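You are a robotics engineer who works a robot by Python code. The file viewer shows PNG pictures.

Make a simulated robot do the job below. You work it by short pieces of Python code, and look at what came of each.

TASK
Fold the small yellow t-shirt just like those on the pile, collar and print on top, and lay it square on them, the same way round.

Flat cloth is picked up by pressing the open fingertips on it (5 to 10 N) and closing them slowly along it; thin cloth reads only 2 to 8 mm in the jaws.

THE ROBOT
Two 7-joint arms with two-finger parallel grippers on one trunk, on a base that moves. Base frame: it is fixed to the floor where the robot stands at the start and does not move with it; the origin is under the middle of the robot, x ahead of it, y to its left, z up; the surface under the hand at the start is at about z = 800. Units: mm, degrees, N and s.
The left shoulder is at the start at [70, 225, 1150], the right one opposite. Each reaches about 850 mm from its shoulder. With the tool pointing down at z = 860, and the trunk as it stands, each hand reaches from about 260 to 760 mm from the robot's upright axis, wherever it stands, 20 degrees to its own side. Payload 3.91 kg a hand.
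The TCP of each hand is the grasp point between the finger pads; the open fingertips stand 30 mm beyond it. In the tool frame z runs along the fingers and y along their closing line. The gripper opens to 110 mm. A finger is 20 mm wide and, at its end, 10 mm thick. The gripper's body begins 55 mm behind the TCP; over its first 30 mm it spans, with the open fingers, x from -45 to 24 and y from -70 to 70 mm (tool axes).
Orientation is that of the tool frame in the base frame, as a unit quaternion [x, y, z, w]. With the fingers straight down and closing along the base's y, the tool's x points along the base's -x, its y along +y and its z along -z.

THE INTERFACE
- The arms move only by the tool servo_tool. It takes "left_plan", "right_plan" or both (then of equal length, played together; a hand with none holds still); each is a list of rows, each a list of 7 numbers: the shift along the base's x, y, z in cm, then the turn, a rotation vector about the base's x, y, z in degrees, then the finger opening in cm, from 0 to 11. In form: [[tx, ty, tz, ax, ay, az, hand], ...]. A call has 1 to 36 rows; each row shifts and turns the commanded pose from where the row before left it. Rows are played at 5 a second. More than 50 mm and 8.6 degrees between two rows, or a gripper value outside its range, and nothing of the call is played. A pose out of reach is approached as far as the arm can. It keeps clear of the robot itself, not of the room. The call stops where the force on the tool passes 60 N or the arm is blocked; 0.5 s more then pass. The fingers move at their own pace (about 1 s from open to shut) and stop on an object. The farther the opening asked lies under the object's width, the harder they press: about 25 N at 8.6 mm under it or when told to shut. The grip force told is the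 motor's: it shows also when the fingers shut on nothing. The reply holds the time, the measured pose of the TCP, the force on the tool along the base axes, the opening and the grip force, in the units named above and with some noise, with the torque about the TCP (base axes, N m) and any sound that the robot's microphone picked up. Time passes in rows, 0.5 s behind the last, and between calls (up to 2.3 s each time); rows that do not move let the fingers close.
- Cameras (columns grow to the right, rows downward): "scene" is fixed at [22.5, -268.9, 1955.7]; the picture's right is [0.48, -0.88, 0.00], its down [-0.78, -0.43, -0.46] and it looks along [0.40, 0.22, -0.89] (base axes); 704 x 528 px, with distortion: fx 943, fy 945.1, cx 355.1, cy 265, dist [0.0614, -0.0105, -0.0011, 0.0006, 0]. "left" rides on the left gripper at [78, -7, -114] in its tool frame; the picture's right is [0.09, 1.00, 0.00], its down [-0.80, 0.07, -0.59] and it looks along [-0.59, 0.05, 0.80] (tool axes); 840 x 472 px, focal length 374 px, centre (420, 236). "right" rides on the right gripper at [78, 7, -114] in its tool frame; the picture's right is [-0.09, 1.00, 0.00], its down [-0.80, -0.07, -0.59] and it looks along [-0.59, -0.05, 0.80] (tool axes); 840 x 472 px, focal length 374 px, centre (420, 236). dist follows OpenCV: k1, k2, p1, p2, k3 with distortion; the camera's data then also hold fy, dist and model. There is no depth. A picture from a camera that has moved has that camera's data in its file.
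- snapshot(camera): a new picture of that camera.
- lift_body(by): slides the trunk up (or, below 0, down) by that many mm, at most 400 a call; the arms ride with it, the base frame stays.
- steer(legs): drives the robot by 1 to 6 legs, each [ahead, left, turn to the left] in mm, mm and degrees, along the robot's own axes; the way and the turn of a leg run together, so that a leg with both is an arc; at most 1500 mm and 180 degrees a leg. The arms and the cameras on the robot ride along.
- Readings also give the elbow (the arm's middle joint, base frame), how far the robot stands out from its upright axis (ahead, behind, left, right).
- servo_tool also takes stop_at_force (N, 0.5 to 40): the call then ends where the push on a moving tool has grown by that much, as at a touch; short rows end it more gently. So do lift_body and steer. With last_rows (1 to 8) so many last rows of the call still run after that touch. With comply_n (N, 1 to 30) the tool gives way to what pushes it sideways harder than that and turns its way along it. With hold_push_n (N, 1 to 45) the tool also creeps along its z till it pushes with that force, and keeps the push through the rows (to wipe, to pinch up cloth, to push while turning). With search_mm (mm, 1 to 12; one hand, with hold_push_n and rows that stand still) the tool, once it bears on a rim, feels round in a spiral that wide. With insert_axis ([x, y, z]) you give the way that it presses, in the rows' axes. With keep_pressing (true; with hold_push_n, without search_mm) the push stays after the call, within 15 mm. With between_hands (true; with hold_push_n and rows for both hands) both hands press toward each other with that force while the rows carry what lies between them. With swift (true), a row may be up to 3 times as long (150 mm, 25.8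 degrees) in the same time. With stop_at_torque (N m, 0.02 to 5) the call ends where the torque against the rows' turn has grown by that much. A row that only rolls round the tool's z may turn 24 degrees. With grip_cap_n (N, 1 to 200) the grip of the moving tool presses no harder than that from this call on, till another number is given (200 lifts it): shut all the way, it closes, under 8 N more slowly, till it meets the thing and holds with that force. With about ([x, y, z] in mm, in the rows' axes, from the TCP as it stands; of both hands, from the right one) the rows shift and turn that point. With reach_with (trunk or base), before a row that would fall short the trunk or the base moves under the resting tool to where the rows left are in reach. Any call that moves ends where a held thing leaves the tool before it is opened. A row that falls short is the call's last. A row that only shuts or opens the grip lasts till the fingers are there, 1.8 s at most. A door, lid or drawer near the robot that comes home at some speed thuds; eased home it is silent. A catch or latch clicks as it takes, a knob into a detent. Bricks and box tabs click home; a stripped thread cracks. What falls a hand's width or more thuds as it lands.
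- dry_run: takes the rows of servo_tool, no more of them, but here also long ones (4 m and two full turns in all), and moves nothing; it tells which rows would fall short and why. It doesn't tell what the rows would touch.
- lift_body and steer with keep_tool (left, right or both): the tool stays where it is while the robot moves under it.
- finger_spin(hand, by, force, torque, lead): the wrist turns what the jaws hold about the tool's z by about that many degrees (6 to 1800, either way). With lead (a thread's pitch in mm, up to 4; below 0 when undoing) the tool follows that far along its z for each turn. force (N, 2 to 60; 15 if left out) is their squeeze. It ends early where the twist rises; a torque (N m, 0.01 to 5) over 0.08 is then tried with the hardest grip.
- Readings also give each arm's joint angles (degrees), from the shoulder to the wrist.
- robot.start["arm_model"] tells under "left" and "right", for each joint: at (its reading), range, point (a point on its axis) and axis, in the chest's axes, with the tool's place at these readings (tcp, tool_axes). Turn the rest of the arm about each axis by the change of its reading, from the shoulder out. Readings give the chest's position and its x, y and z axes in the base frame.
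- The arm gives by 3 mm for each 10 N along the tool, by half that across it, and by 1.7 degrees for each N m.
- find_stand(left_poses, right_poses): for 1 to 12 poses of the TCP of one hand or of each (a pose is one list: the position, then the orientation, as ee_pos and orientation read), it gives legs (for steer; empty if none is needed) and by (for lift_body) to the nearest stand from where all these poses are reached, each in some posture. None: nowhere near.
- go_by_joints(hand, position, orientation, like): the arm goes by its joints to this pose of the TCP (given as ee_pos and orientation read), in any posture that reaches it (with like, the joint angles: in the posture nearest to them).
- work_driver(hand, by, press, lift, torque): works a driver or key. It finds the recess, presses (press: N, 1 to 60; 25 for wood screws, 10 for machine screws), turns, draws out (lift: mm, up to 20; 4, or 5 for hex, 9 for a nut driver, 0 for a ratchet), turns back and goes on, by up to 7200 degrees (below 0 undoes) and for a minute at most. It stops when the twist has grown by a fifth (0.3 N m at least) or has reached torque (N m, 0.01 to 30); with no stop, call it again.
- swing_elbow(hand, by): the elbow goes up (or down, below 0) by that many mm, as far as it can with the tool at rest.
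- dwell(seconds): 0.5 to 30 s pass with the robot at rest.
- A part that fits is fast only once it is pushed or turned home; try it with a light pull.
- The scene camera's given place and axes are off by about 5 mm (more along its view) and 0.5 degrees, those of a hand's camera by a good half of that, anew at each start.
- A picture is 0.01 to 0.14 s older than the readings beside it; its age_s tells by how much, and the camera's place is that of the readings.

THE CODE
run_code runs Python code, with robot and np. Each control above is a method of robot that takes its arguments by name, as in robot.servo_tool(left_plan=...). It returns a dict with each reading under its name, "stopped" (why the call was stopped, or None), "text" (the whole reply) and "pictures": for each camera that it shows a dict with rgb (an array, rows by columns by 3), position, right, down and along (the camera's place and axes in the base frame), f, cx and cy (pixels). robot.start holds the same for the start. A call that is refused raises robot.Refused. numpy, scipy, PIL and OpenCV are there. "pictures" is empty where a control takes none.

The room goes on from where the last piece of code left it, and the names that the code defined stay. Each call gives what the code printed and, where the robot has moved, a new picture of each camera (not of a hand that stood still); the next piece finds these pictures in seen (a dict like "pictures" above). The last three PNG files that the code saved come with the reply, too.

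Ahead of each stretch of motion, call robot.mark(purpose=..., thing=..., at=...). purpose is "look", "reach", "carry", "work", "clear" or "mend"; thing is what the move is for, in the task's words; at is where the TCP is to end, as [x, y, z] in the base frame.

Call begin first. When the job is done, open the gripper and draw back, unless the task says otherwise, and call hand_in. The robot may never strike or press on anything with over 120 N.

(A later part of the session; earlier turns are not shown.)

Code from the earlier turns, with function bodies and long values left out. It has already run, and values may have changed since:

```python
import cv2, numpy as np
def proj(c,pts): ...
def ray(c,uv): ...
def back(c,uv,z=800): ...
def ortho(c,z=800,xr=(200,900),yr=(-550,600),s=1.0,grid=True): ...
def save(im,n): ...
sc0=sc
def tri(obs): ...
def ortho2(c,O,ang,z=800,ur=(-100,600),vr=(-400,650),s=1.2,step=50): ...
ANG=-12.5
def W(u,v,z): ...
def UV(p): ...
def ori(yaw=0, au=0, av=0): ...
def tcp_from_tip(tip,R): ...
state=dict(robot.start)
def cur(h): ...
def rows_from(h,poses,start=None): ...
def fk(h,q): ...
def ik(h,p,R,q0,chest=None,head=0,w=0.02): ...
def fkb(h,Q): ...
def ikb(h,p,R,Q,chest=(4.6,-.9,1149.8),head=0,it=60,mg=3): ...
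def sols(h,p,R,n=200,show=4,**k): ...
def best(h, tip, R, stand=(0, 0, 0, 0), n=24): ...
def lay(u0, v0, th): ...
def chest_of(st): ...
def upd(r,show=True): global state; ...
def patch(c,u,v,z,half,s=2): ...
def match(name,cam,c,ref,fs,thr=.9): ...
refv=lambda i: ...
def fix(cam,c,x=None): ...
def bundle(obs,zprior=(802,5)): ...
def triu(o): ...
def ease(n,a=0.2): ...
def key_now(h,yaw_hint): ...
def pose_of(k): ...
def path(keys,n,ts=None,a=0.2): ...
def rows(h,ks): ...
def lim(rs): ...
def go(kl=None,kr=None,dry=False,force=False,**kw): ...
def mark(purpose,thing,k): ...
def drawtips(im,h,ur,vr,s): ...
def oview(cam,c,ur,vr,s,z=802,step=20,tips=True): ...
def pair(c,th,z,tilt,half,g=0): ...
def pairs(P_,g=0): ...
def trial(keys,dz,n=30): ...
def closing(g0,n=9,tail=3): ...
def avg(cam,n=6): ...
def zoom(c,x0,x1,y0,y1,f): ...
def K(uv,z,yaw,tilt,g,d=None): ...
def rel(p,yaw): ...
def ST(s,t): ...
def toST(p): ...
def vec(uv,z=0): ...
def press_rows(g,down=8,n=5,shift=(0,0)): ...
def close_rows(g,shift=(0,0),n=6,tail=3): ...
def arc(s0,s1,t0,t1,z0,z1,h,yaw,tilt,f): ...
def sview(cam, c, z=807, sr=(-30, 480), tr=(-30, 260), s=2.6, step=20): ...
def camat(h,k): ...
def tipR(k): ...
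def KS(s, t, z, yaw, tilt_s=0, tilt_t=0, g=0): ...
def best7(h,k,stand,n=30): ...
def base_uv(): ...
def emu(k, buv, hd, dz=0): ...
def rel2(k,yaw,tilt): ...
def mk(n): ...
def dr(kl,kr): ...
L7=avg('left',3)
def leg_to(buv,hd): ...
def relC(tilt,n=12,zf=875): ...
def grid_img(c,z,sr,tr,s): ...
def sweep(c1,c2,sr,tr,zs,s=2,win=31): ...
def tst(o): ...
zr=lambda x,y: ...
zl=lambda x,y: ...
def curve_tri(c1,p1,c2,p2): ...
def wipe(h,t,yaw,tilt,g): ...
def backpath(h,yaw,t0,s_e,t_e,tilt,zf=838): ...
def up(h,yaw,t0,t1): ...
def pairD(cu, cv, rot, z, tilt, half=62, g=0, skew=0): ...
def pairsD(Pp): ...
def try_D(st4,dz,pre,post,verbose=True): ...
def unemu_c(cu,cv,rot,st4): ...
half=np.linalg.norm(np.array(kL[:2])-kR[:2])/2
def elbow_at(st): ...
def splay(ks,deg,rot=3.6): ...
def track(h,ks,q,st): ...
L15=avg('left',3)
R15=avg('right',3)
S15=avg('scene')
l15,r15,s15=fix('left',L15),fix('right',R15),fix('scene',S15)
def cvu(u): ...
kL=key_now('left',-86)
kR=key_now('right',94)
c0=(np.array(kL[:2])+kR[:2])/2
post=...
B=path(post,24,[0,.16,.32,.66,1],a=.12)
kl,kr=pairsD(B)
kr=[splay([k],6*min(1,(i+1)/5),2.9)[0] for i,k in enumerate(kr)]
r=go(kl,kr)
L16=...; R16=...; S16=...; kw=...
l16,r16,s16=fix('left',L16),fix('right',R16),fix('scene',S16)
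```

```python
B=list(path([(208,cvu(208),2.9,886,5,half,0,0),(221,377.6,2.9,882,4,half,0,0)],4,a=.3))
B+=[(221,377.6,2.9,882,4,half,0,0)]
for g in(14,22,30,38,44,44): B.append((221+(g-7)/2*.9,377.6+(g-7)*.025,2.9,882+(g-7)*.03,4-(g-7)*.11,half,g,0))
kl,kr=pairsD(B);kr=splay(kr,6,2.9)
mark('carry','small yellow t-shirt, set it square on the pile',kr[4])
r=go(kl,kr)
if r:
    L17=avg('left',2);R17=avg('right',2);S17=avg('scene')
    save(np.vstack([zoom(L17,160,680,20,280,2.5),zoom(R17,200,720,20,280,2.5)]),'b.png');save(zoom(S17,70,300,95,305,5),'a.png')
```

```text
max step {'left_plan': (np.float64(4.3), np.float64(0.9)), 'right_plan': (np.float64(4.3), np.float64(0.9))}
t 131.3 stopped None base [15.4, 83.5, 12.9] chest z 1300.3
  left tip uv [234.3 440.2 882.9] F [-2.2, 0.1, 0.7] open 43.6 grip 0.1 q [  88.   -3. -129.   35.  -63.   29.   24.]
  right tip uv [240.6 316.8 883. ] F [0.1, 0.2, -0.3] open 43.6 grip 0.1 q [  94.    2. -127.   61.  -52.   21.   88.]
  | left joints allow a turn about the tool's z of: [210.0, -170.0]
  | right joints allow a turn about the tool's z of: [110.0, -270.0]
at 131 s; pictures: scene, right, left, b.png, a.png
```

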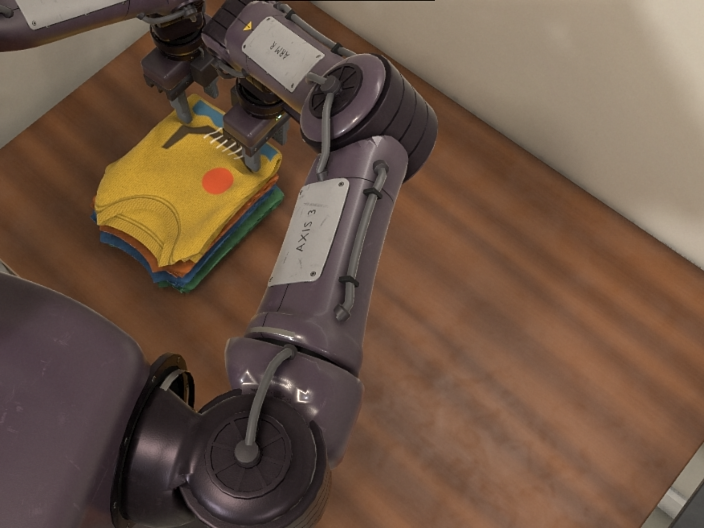

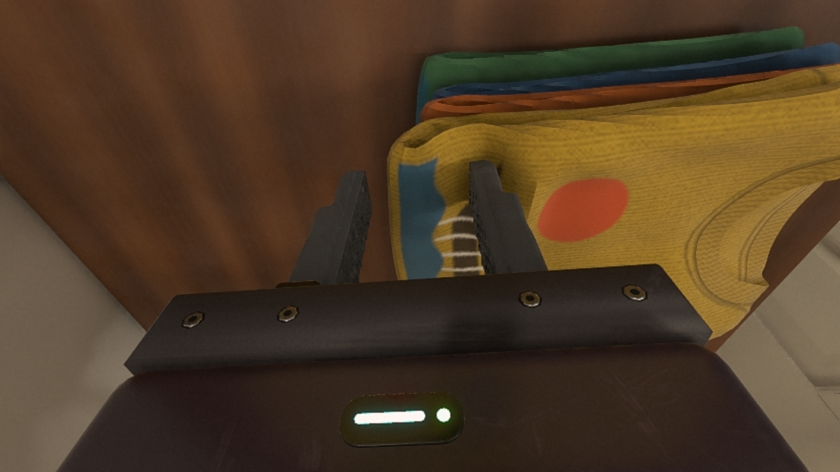

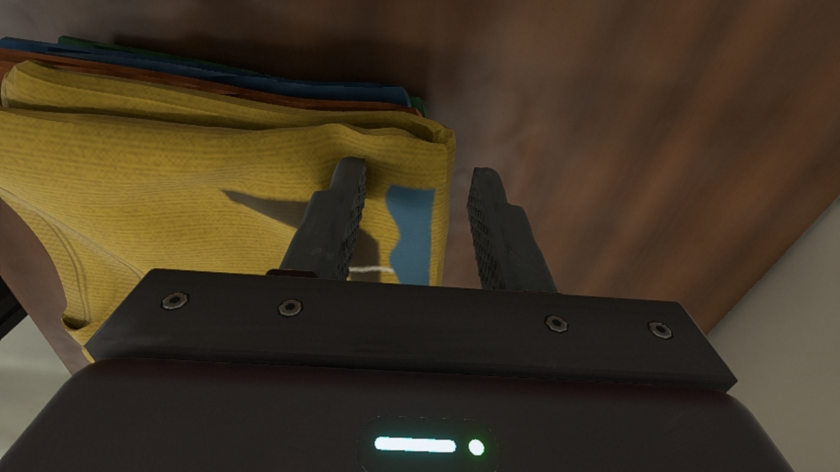

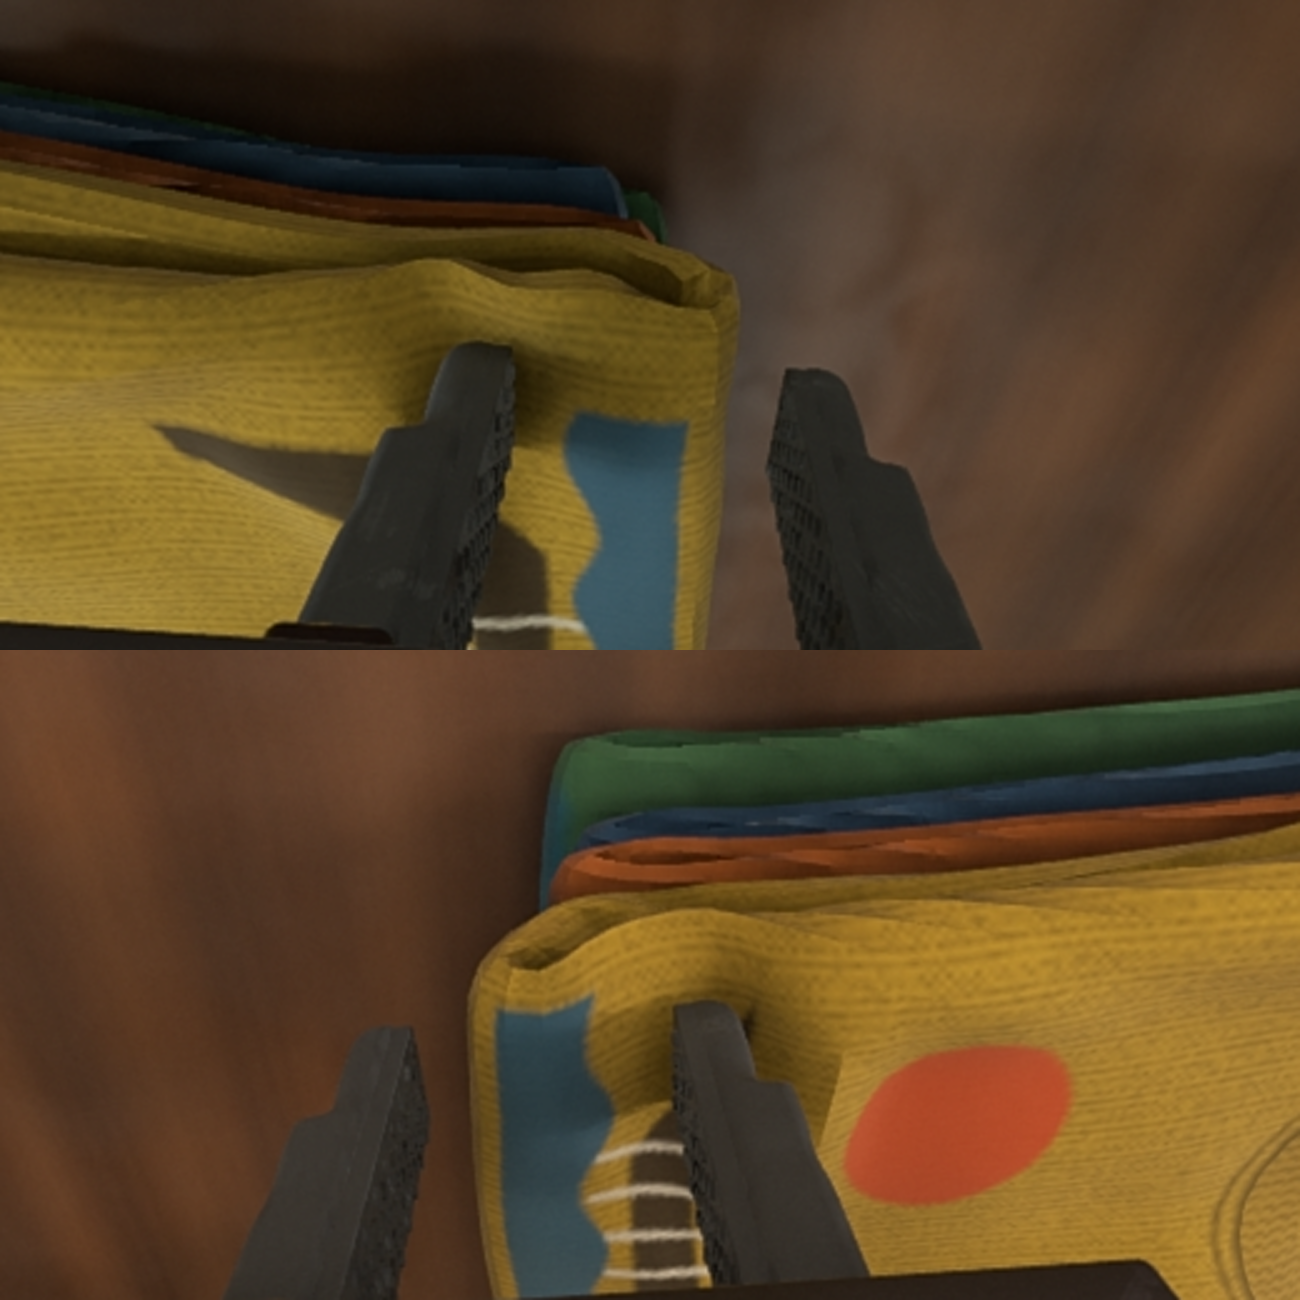

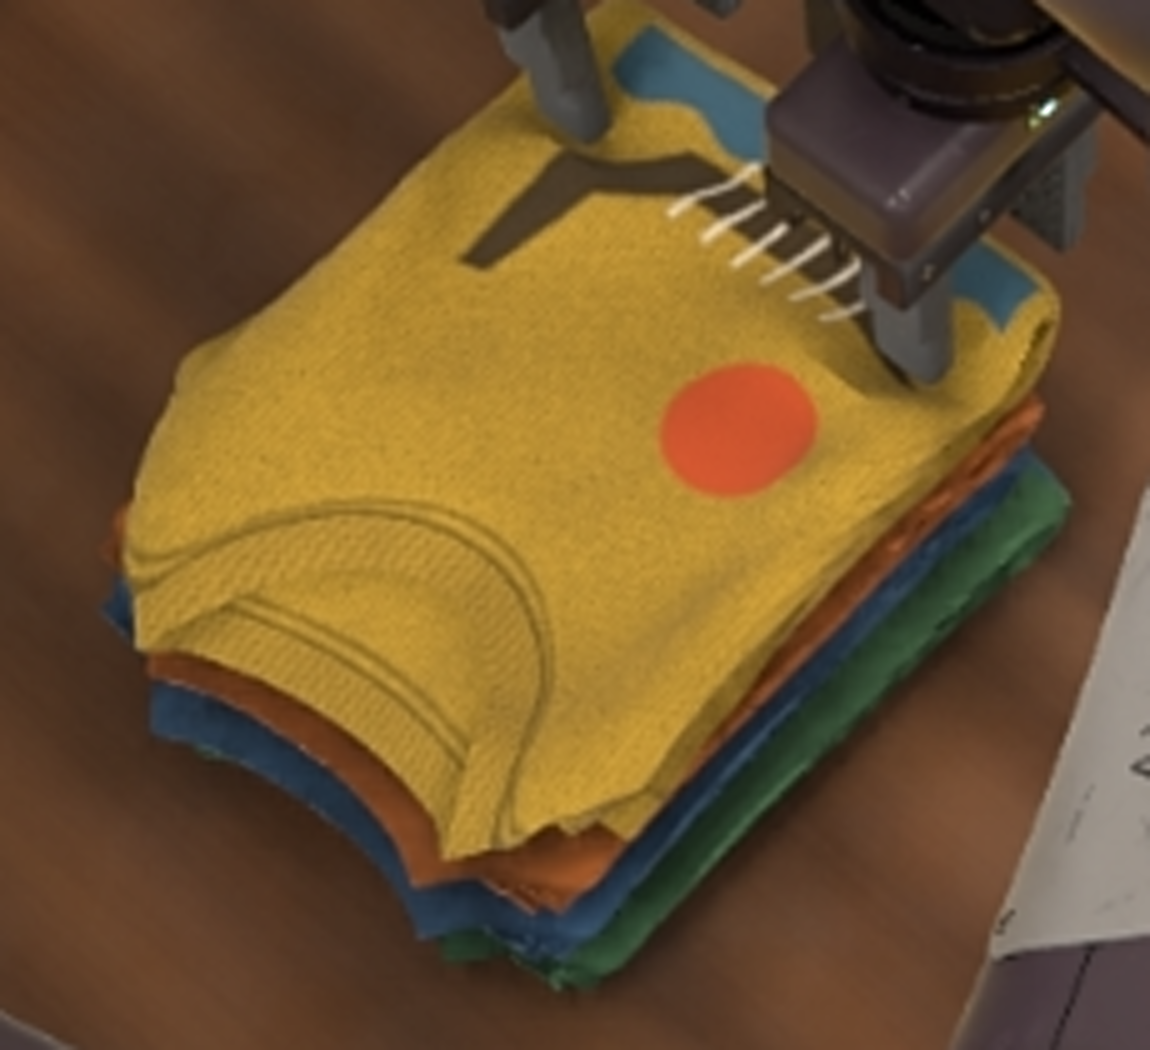

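```python
kL=key_now('left',-87);kR=key_now('right',93)
kl=path([kL,[kL[0],kL[1],912,kL[3],0,0,46],[215,440,965,-87,0,0,70],[165,438,1005,-87,0,0,90]],9,[0,.3,.65,1],a=.25)
kr=path([kR,[kR[0],kR[1],912,kR[3],kR[4],0,46],[215,300,965,93,4,0,70],[165,270,1005,93,0,0,90]],9,[0,.3,.65,1],a=.25)
mark('clear','small yellow t-shirt on the pile',kr[-1])
r=go(kl,kr);print(UV(state['left_elbow']).round())
if r:
    L18=avg('left',3);R18=avg('right',3);S18=avg('scene')
    l18,r18,s18=fix('left',L18),fix('right',R18),fix('scene',S18)
    kw=dict(O=(289,-66),ang=ANG,z=874,ur=(-20,280),vr=(250,490),s=2.2,step=20)
    ims=[ortho2(c,**kw) for c in(l18,r18,s18)]
    outl=np.array([(20,411),(33,428),(44,455.5),(140,459),(230,462.5),(238,450),(241,370),(237,296),(230,290.5),(140,285),(46,279),(34,305),(21,313),(31,362)])
    for im in ims: cv2.polylines(im,[np.c_[(490-outl[:,1])*2.2,(280-outl[:,0])*2.2].round().astype(np.int32)],True,(255,0,255),1)
    save(np.hstack(ims),'a.png');save(zoom(S18,70,300,85,305,5),'b.png')
```

```text
max step {'left_plan': (np.float64(24.4), np.float64(0.2)), 'right_plan': (np.float64(26.8), np.float64(1.5))}
t 134.6 stopped None base [15.4, 83.5, 12.9] chest z 1301.9
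  left tip uv [ 164.7  437.6 1005.1] F [-1.1, 0.8, -1.1] open 90.8 grip 0.1 q [ 105.   20. -116.   76.  -73.   18.   34.]
  right tip uv [ 165.2  269.9 1005.4] F [0.3, 0.2, -1.9] open 91.1 grip 0.1 q [ 111.   11. -118.   90.  -66.   20.  100.]
  | left joints allow a turn about the tool's z of: [220.0, -140.0]
  | right joints allow a turn about the tool's z of: [80.0, -290.0]
[-113.  515. 1370.]
at 135 s; pictures: scene, right, left, a.png, b.png
```

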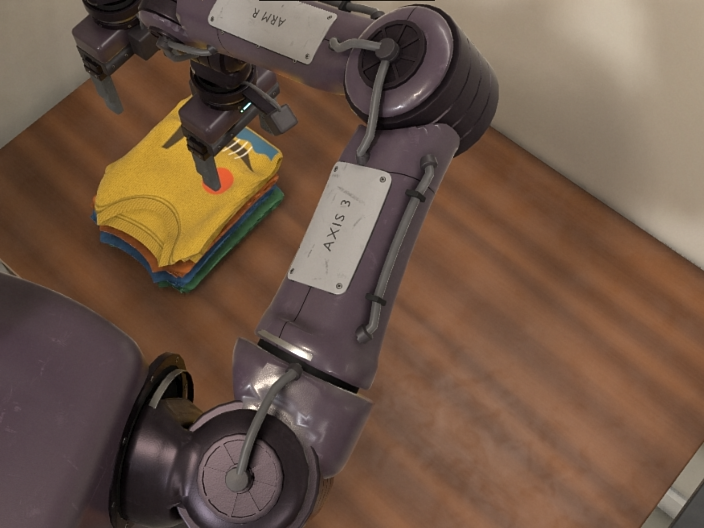

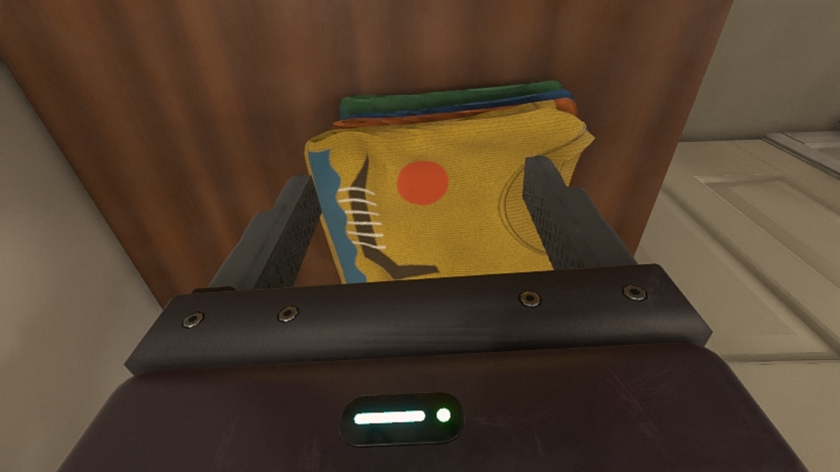

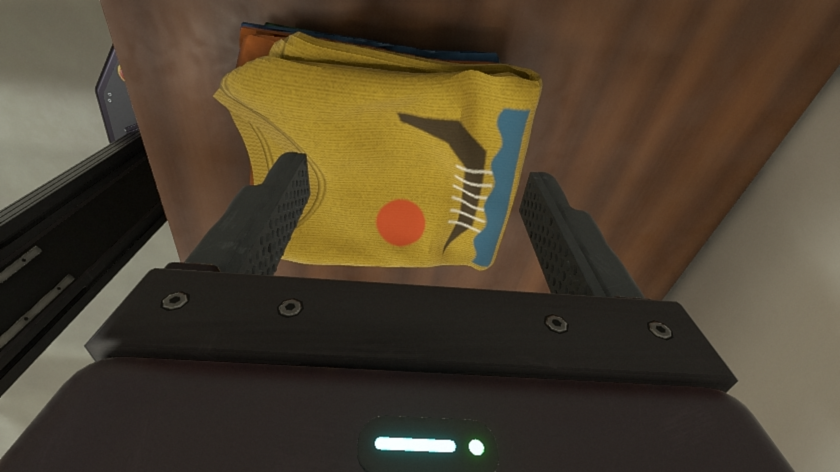

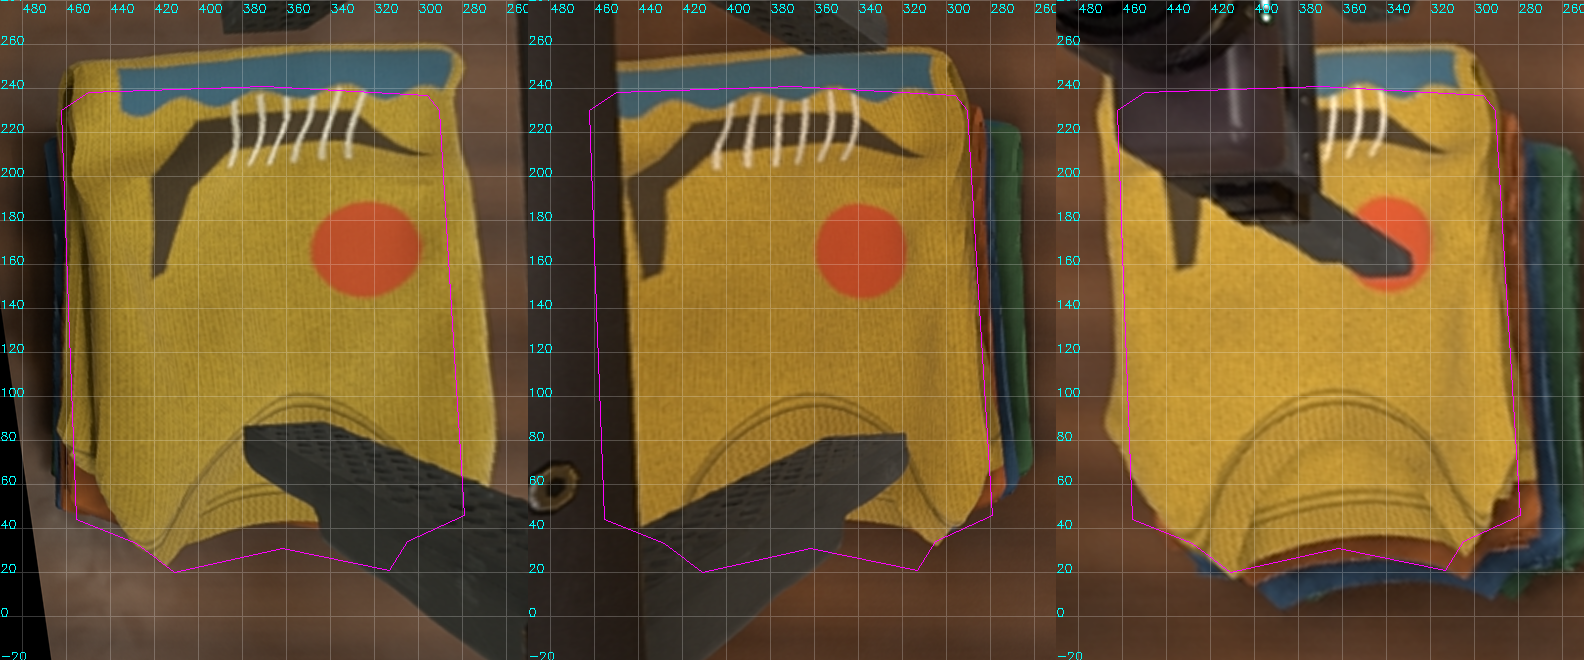

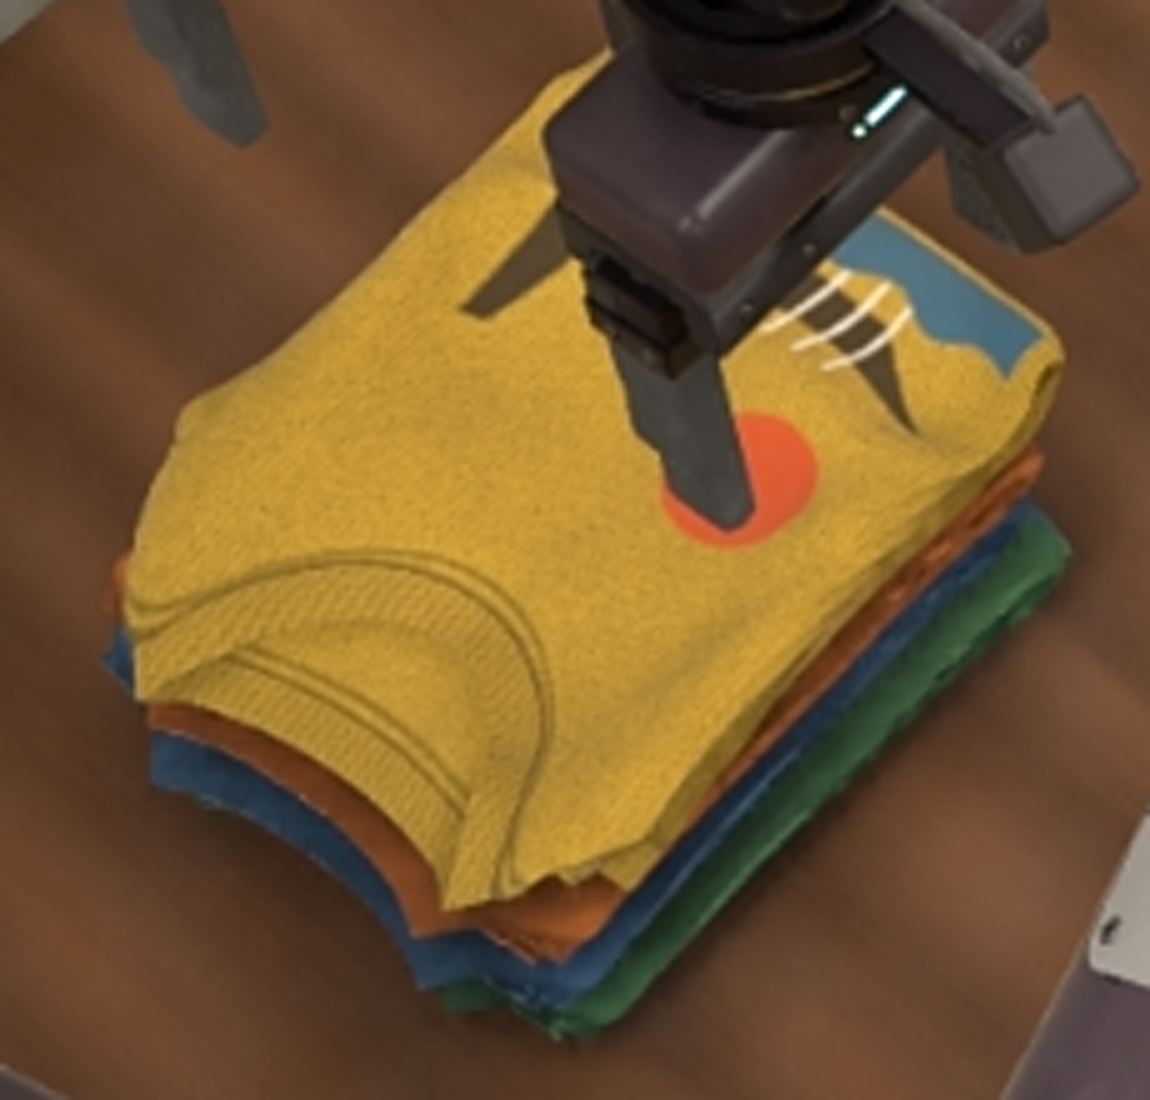

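```python
save(zoom(L18,200,560,10,290,3.6),'a.png');save(zoom(R18,290,610,70,300,4),'b.png')
zs=lambda x,y:(70+x/5,85+y/5)
print('wave R far',triu([(s18,zs(1043,338)),(r18,(309,151)),(l18,(487,266))]))
print('wave R near',triu([(s18,zs(1010,378)),(r18,(330,150)),(l18,(473,262))]))
print('wave L',triu([(fix('scene',S17),(70+650/5,95+24/5)),(l18,(529,110))]))
print('boat tip',triu([(s18,zs(462,309)),(r18,(439,272)),(l18,(398,113))]))
print('boat bow',triu([(s18,zs(917,437)),(r18,(368,154)),(l18,(443,253))]))
print('collar L',triu([(s18,zs(137,697)),(l18,(214,96))]))
print('collar R',triu([(s18,zs(444,910)),(r18,(595,138))]))
print('hem R',triu([(s18,zs(625,890)),(r18,(554,101))]))
print('shoulder L',triu([(s18,zs(182,408)),(l18,(298,33))]))
```

```text
wave R far (array([248.9, 299.3, 890.7]), [array([-0. , -0.3]), array([-0.4, -0.4]), array([-0.5, -0.2])])
wave R near (array([235.2, 299.8, 887.4]), [array([-0.5, -0.7]), array([-2. , -1.3]), array([-1.6, -0.5])])
wave L (array([241.7, 441.1, 890.4]), [array([ 0.6, -0.7]), array([-1.7, -0.6])])
boat tip (array([153.7, 425.4, 887.6]), [array([ 0.1, -0.4]), array([-0.2, -0.3]), array([-0.9, -0.3])])
boat bow (array([206.5, 305.4, 886. ]), [array([ 0.3, -0.7]), array([-0.7, -0.4]), array([-1.5, -0.5])])
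collar L (array([ 19.9, 412.6, 867.1]), [array([ 0.7, -0.1]), array([-1.2, -0.8])])
collar R (array([ 28.8, 306.8, 867.5]), [array([-0.3, -0.3]), array([-0. , -0.7])])
hem R (array([ 64.5, 278.1, 863.1]), [array([-0.4, -0.2]), array([-0.2, -0.8])])
shoulder L (array([ 85.2, 464.4, 877.8]), [array([ 0.4, -0.1]), array([-0.8, -0.6])])
at 135 s; pictures: a.png, b.png
```

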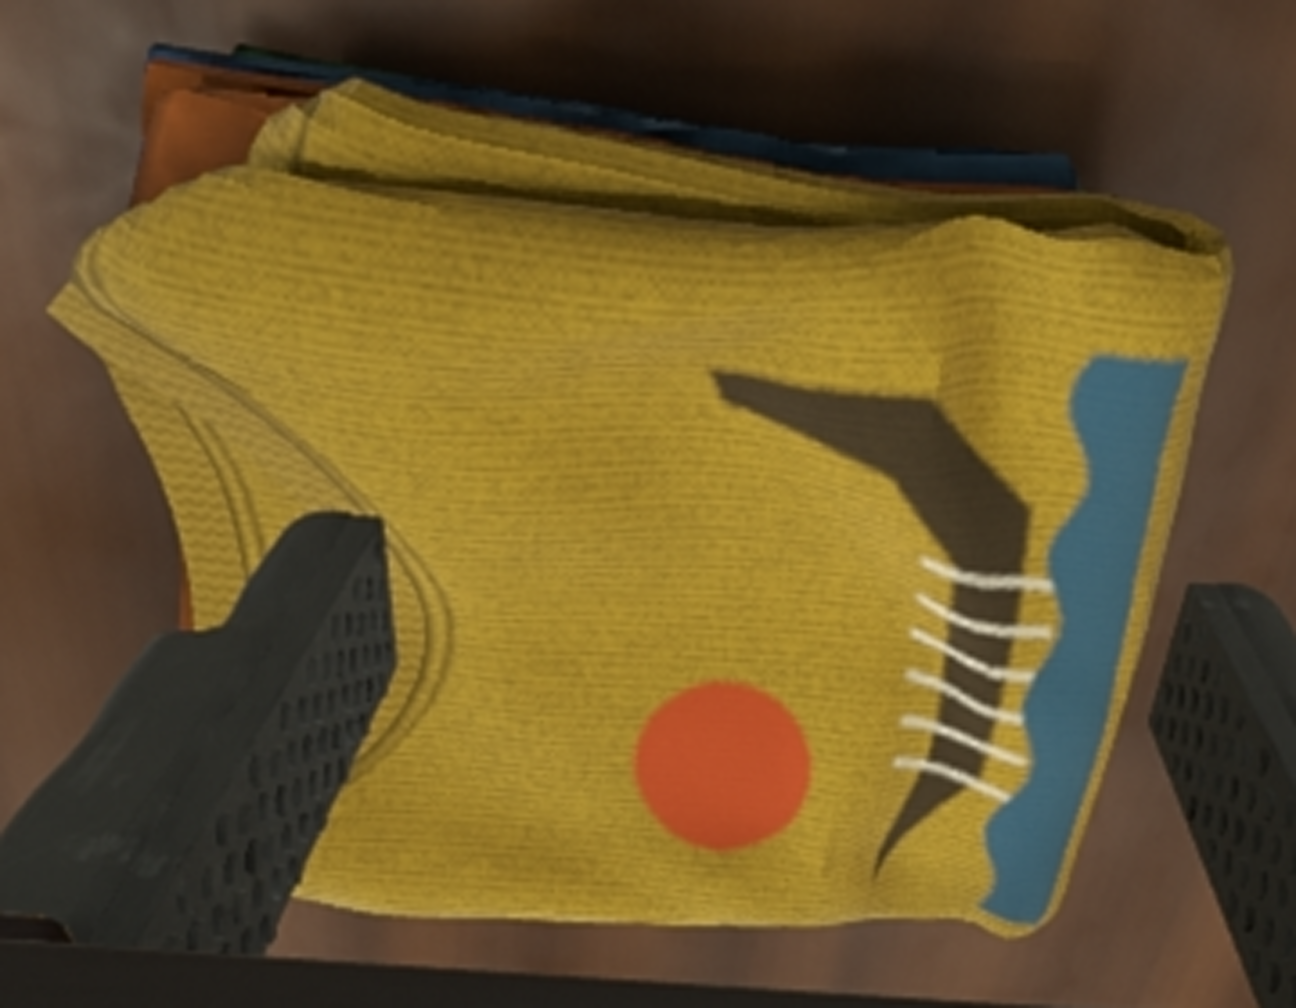

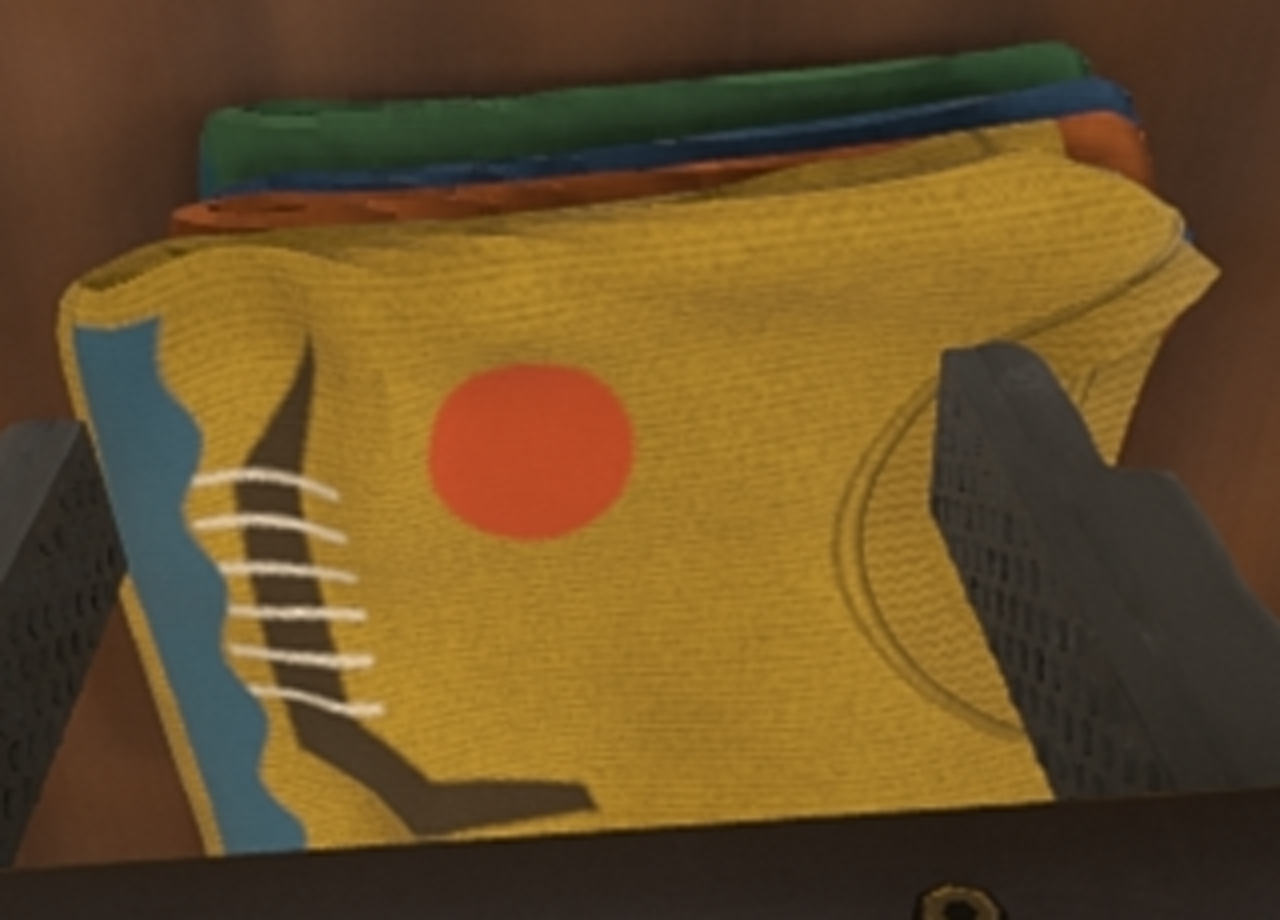

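```python
kL=key_now('left',-87);kR=key_now('right',93)
kl=path([kL,[150,415,1060,-87,0,0,110]],8,a=.3);kr=path([kR,[130,60,1050,88,0,0,110]],8,a=.3)
mark('clear','small yellow t-shirt on the pile',kr[-1])
r=go(kl,kr);print(UV(state['left_elbow']).round())
if r:
    S19=avg('scene');L19=avg('left',3)
    save(np.hstack([zoom(sc0,70,300,85,305,3),zoom(S19,70,300,85,305,3)]),'b.png')
    im=ortho2(fix('left',L19),O=(289,-66),ang=ANG,z=880,ur=(-20,280),vr=(250,490),s=3,step=20)
    cv2.polylines(im,[np.c_[(490-outl[:,1])*3,(280-outl[:,0])*3].round().astype(np.int32)],True,(255,0,255),1);save(im,'a.png')
```

```text
max step {'left_plan': (np.float64(9.9), np.float64(0.1)), 'right_plan': (np.float64(35.4), np.float64(0.8))}
t 137.2 stopped None base [15.4, 83.5, 12.9] chest z 1301.3
  left tip uv [ 149.8  414.7 1060.2] F [-1.2, -0.3, -0.4] open 109.9 grip 0.2 q [ 115.   19. -119.   83.  -73.   26.   40.]
  right tip uv [ 129.7   59.4 1050.3] F [0.5, -0.3, 0.0] open 109.9 grip 0.0 q [ 127.   52. -123.  130.  -74.   15.  101.]
  | left joints allow a turn about the tool's z of: [230.0, -130.0]
  | right joints allow a turn about the tool's z of: [70.0, -270.0]
[-125.  505. 1417.]
at 137 s; pictures: scene, right, left, b.png, a.png
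```

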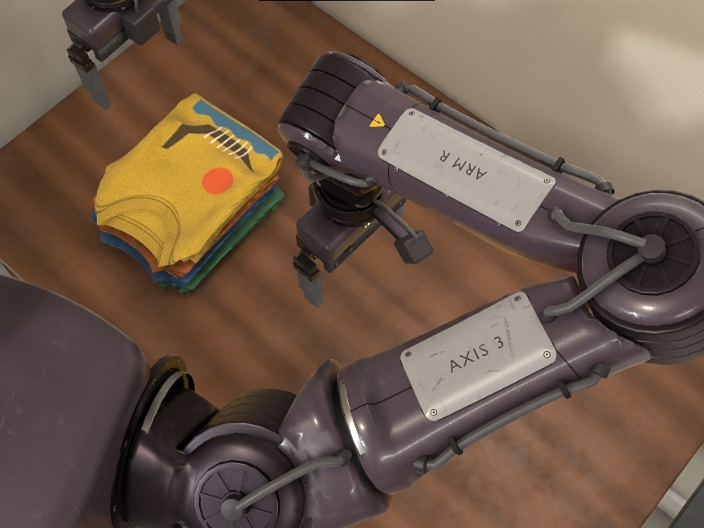

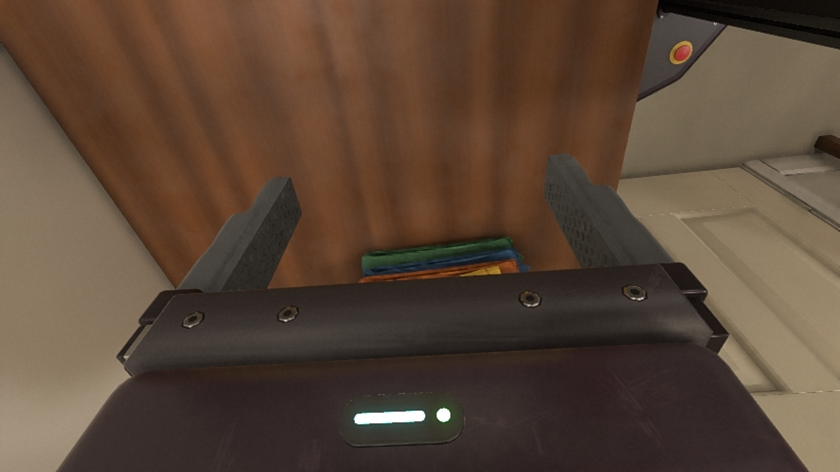

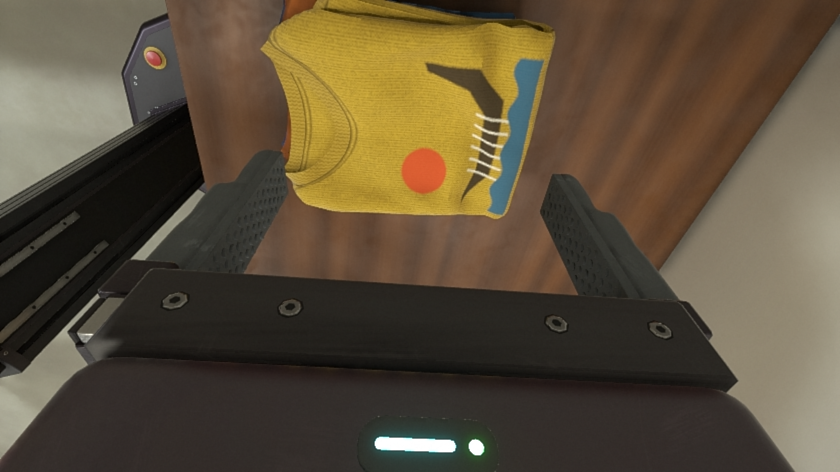

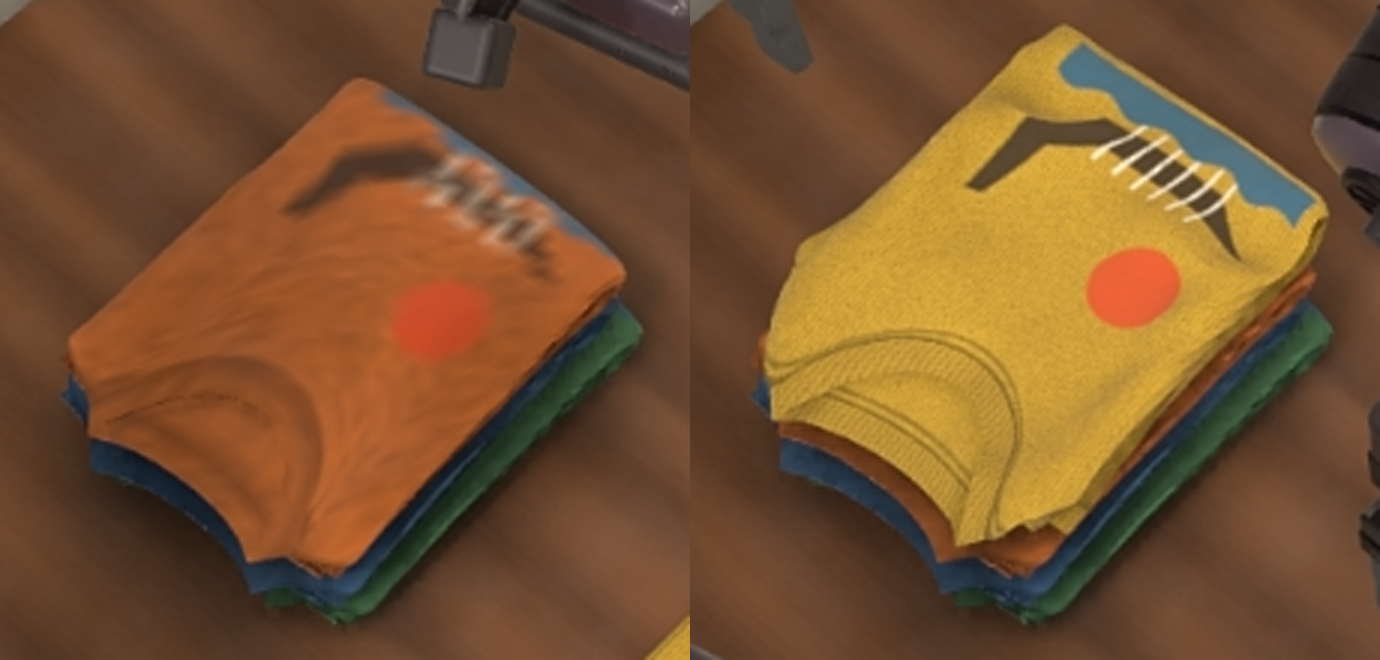

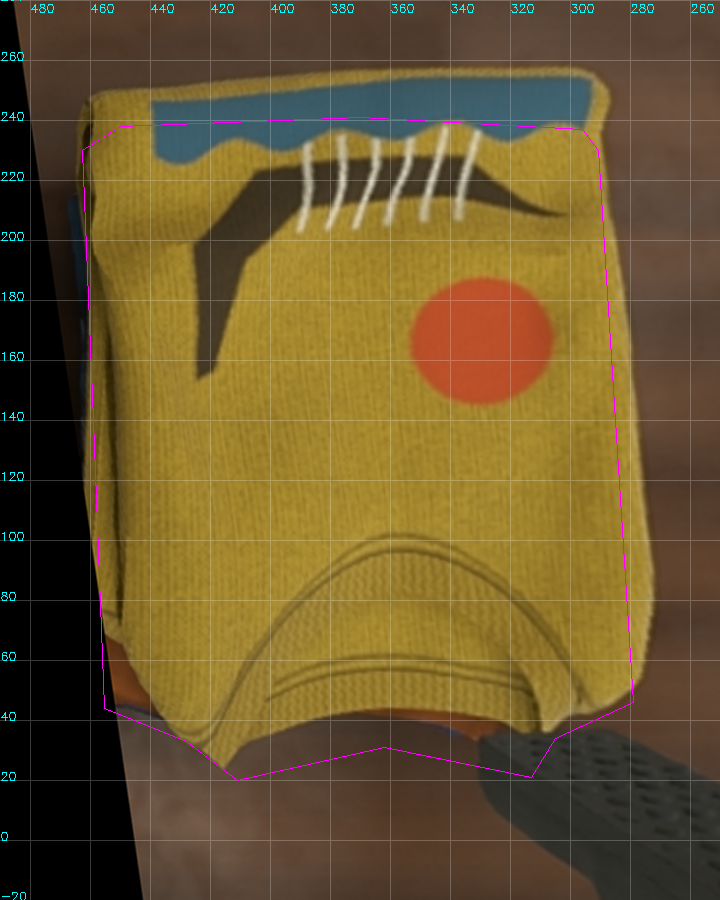

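Request:
hand_in()

```text
Handed in.
```

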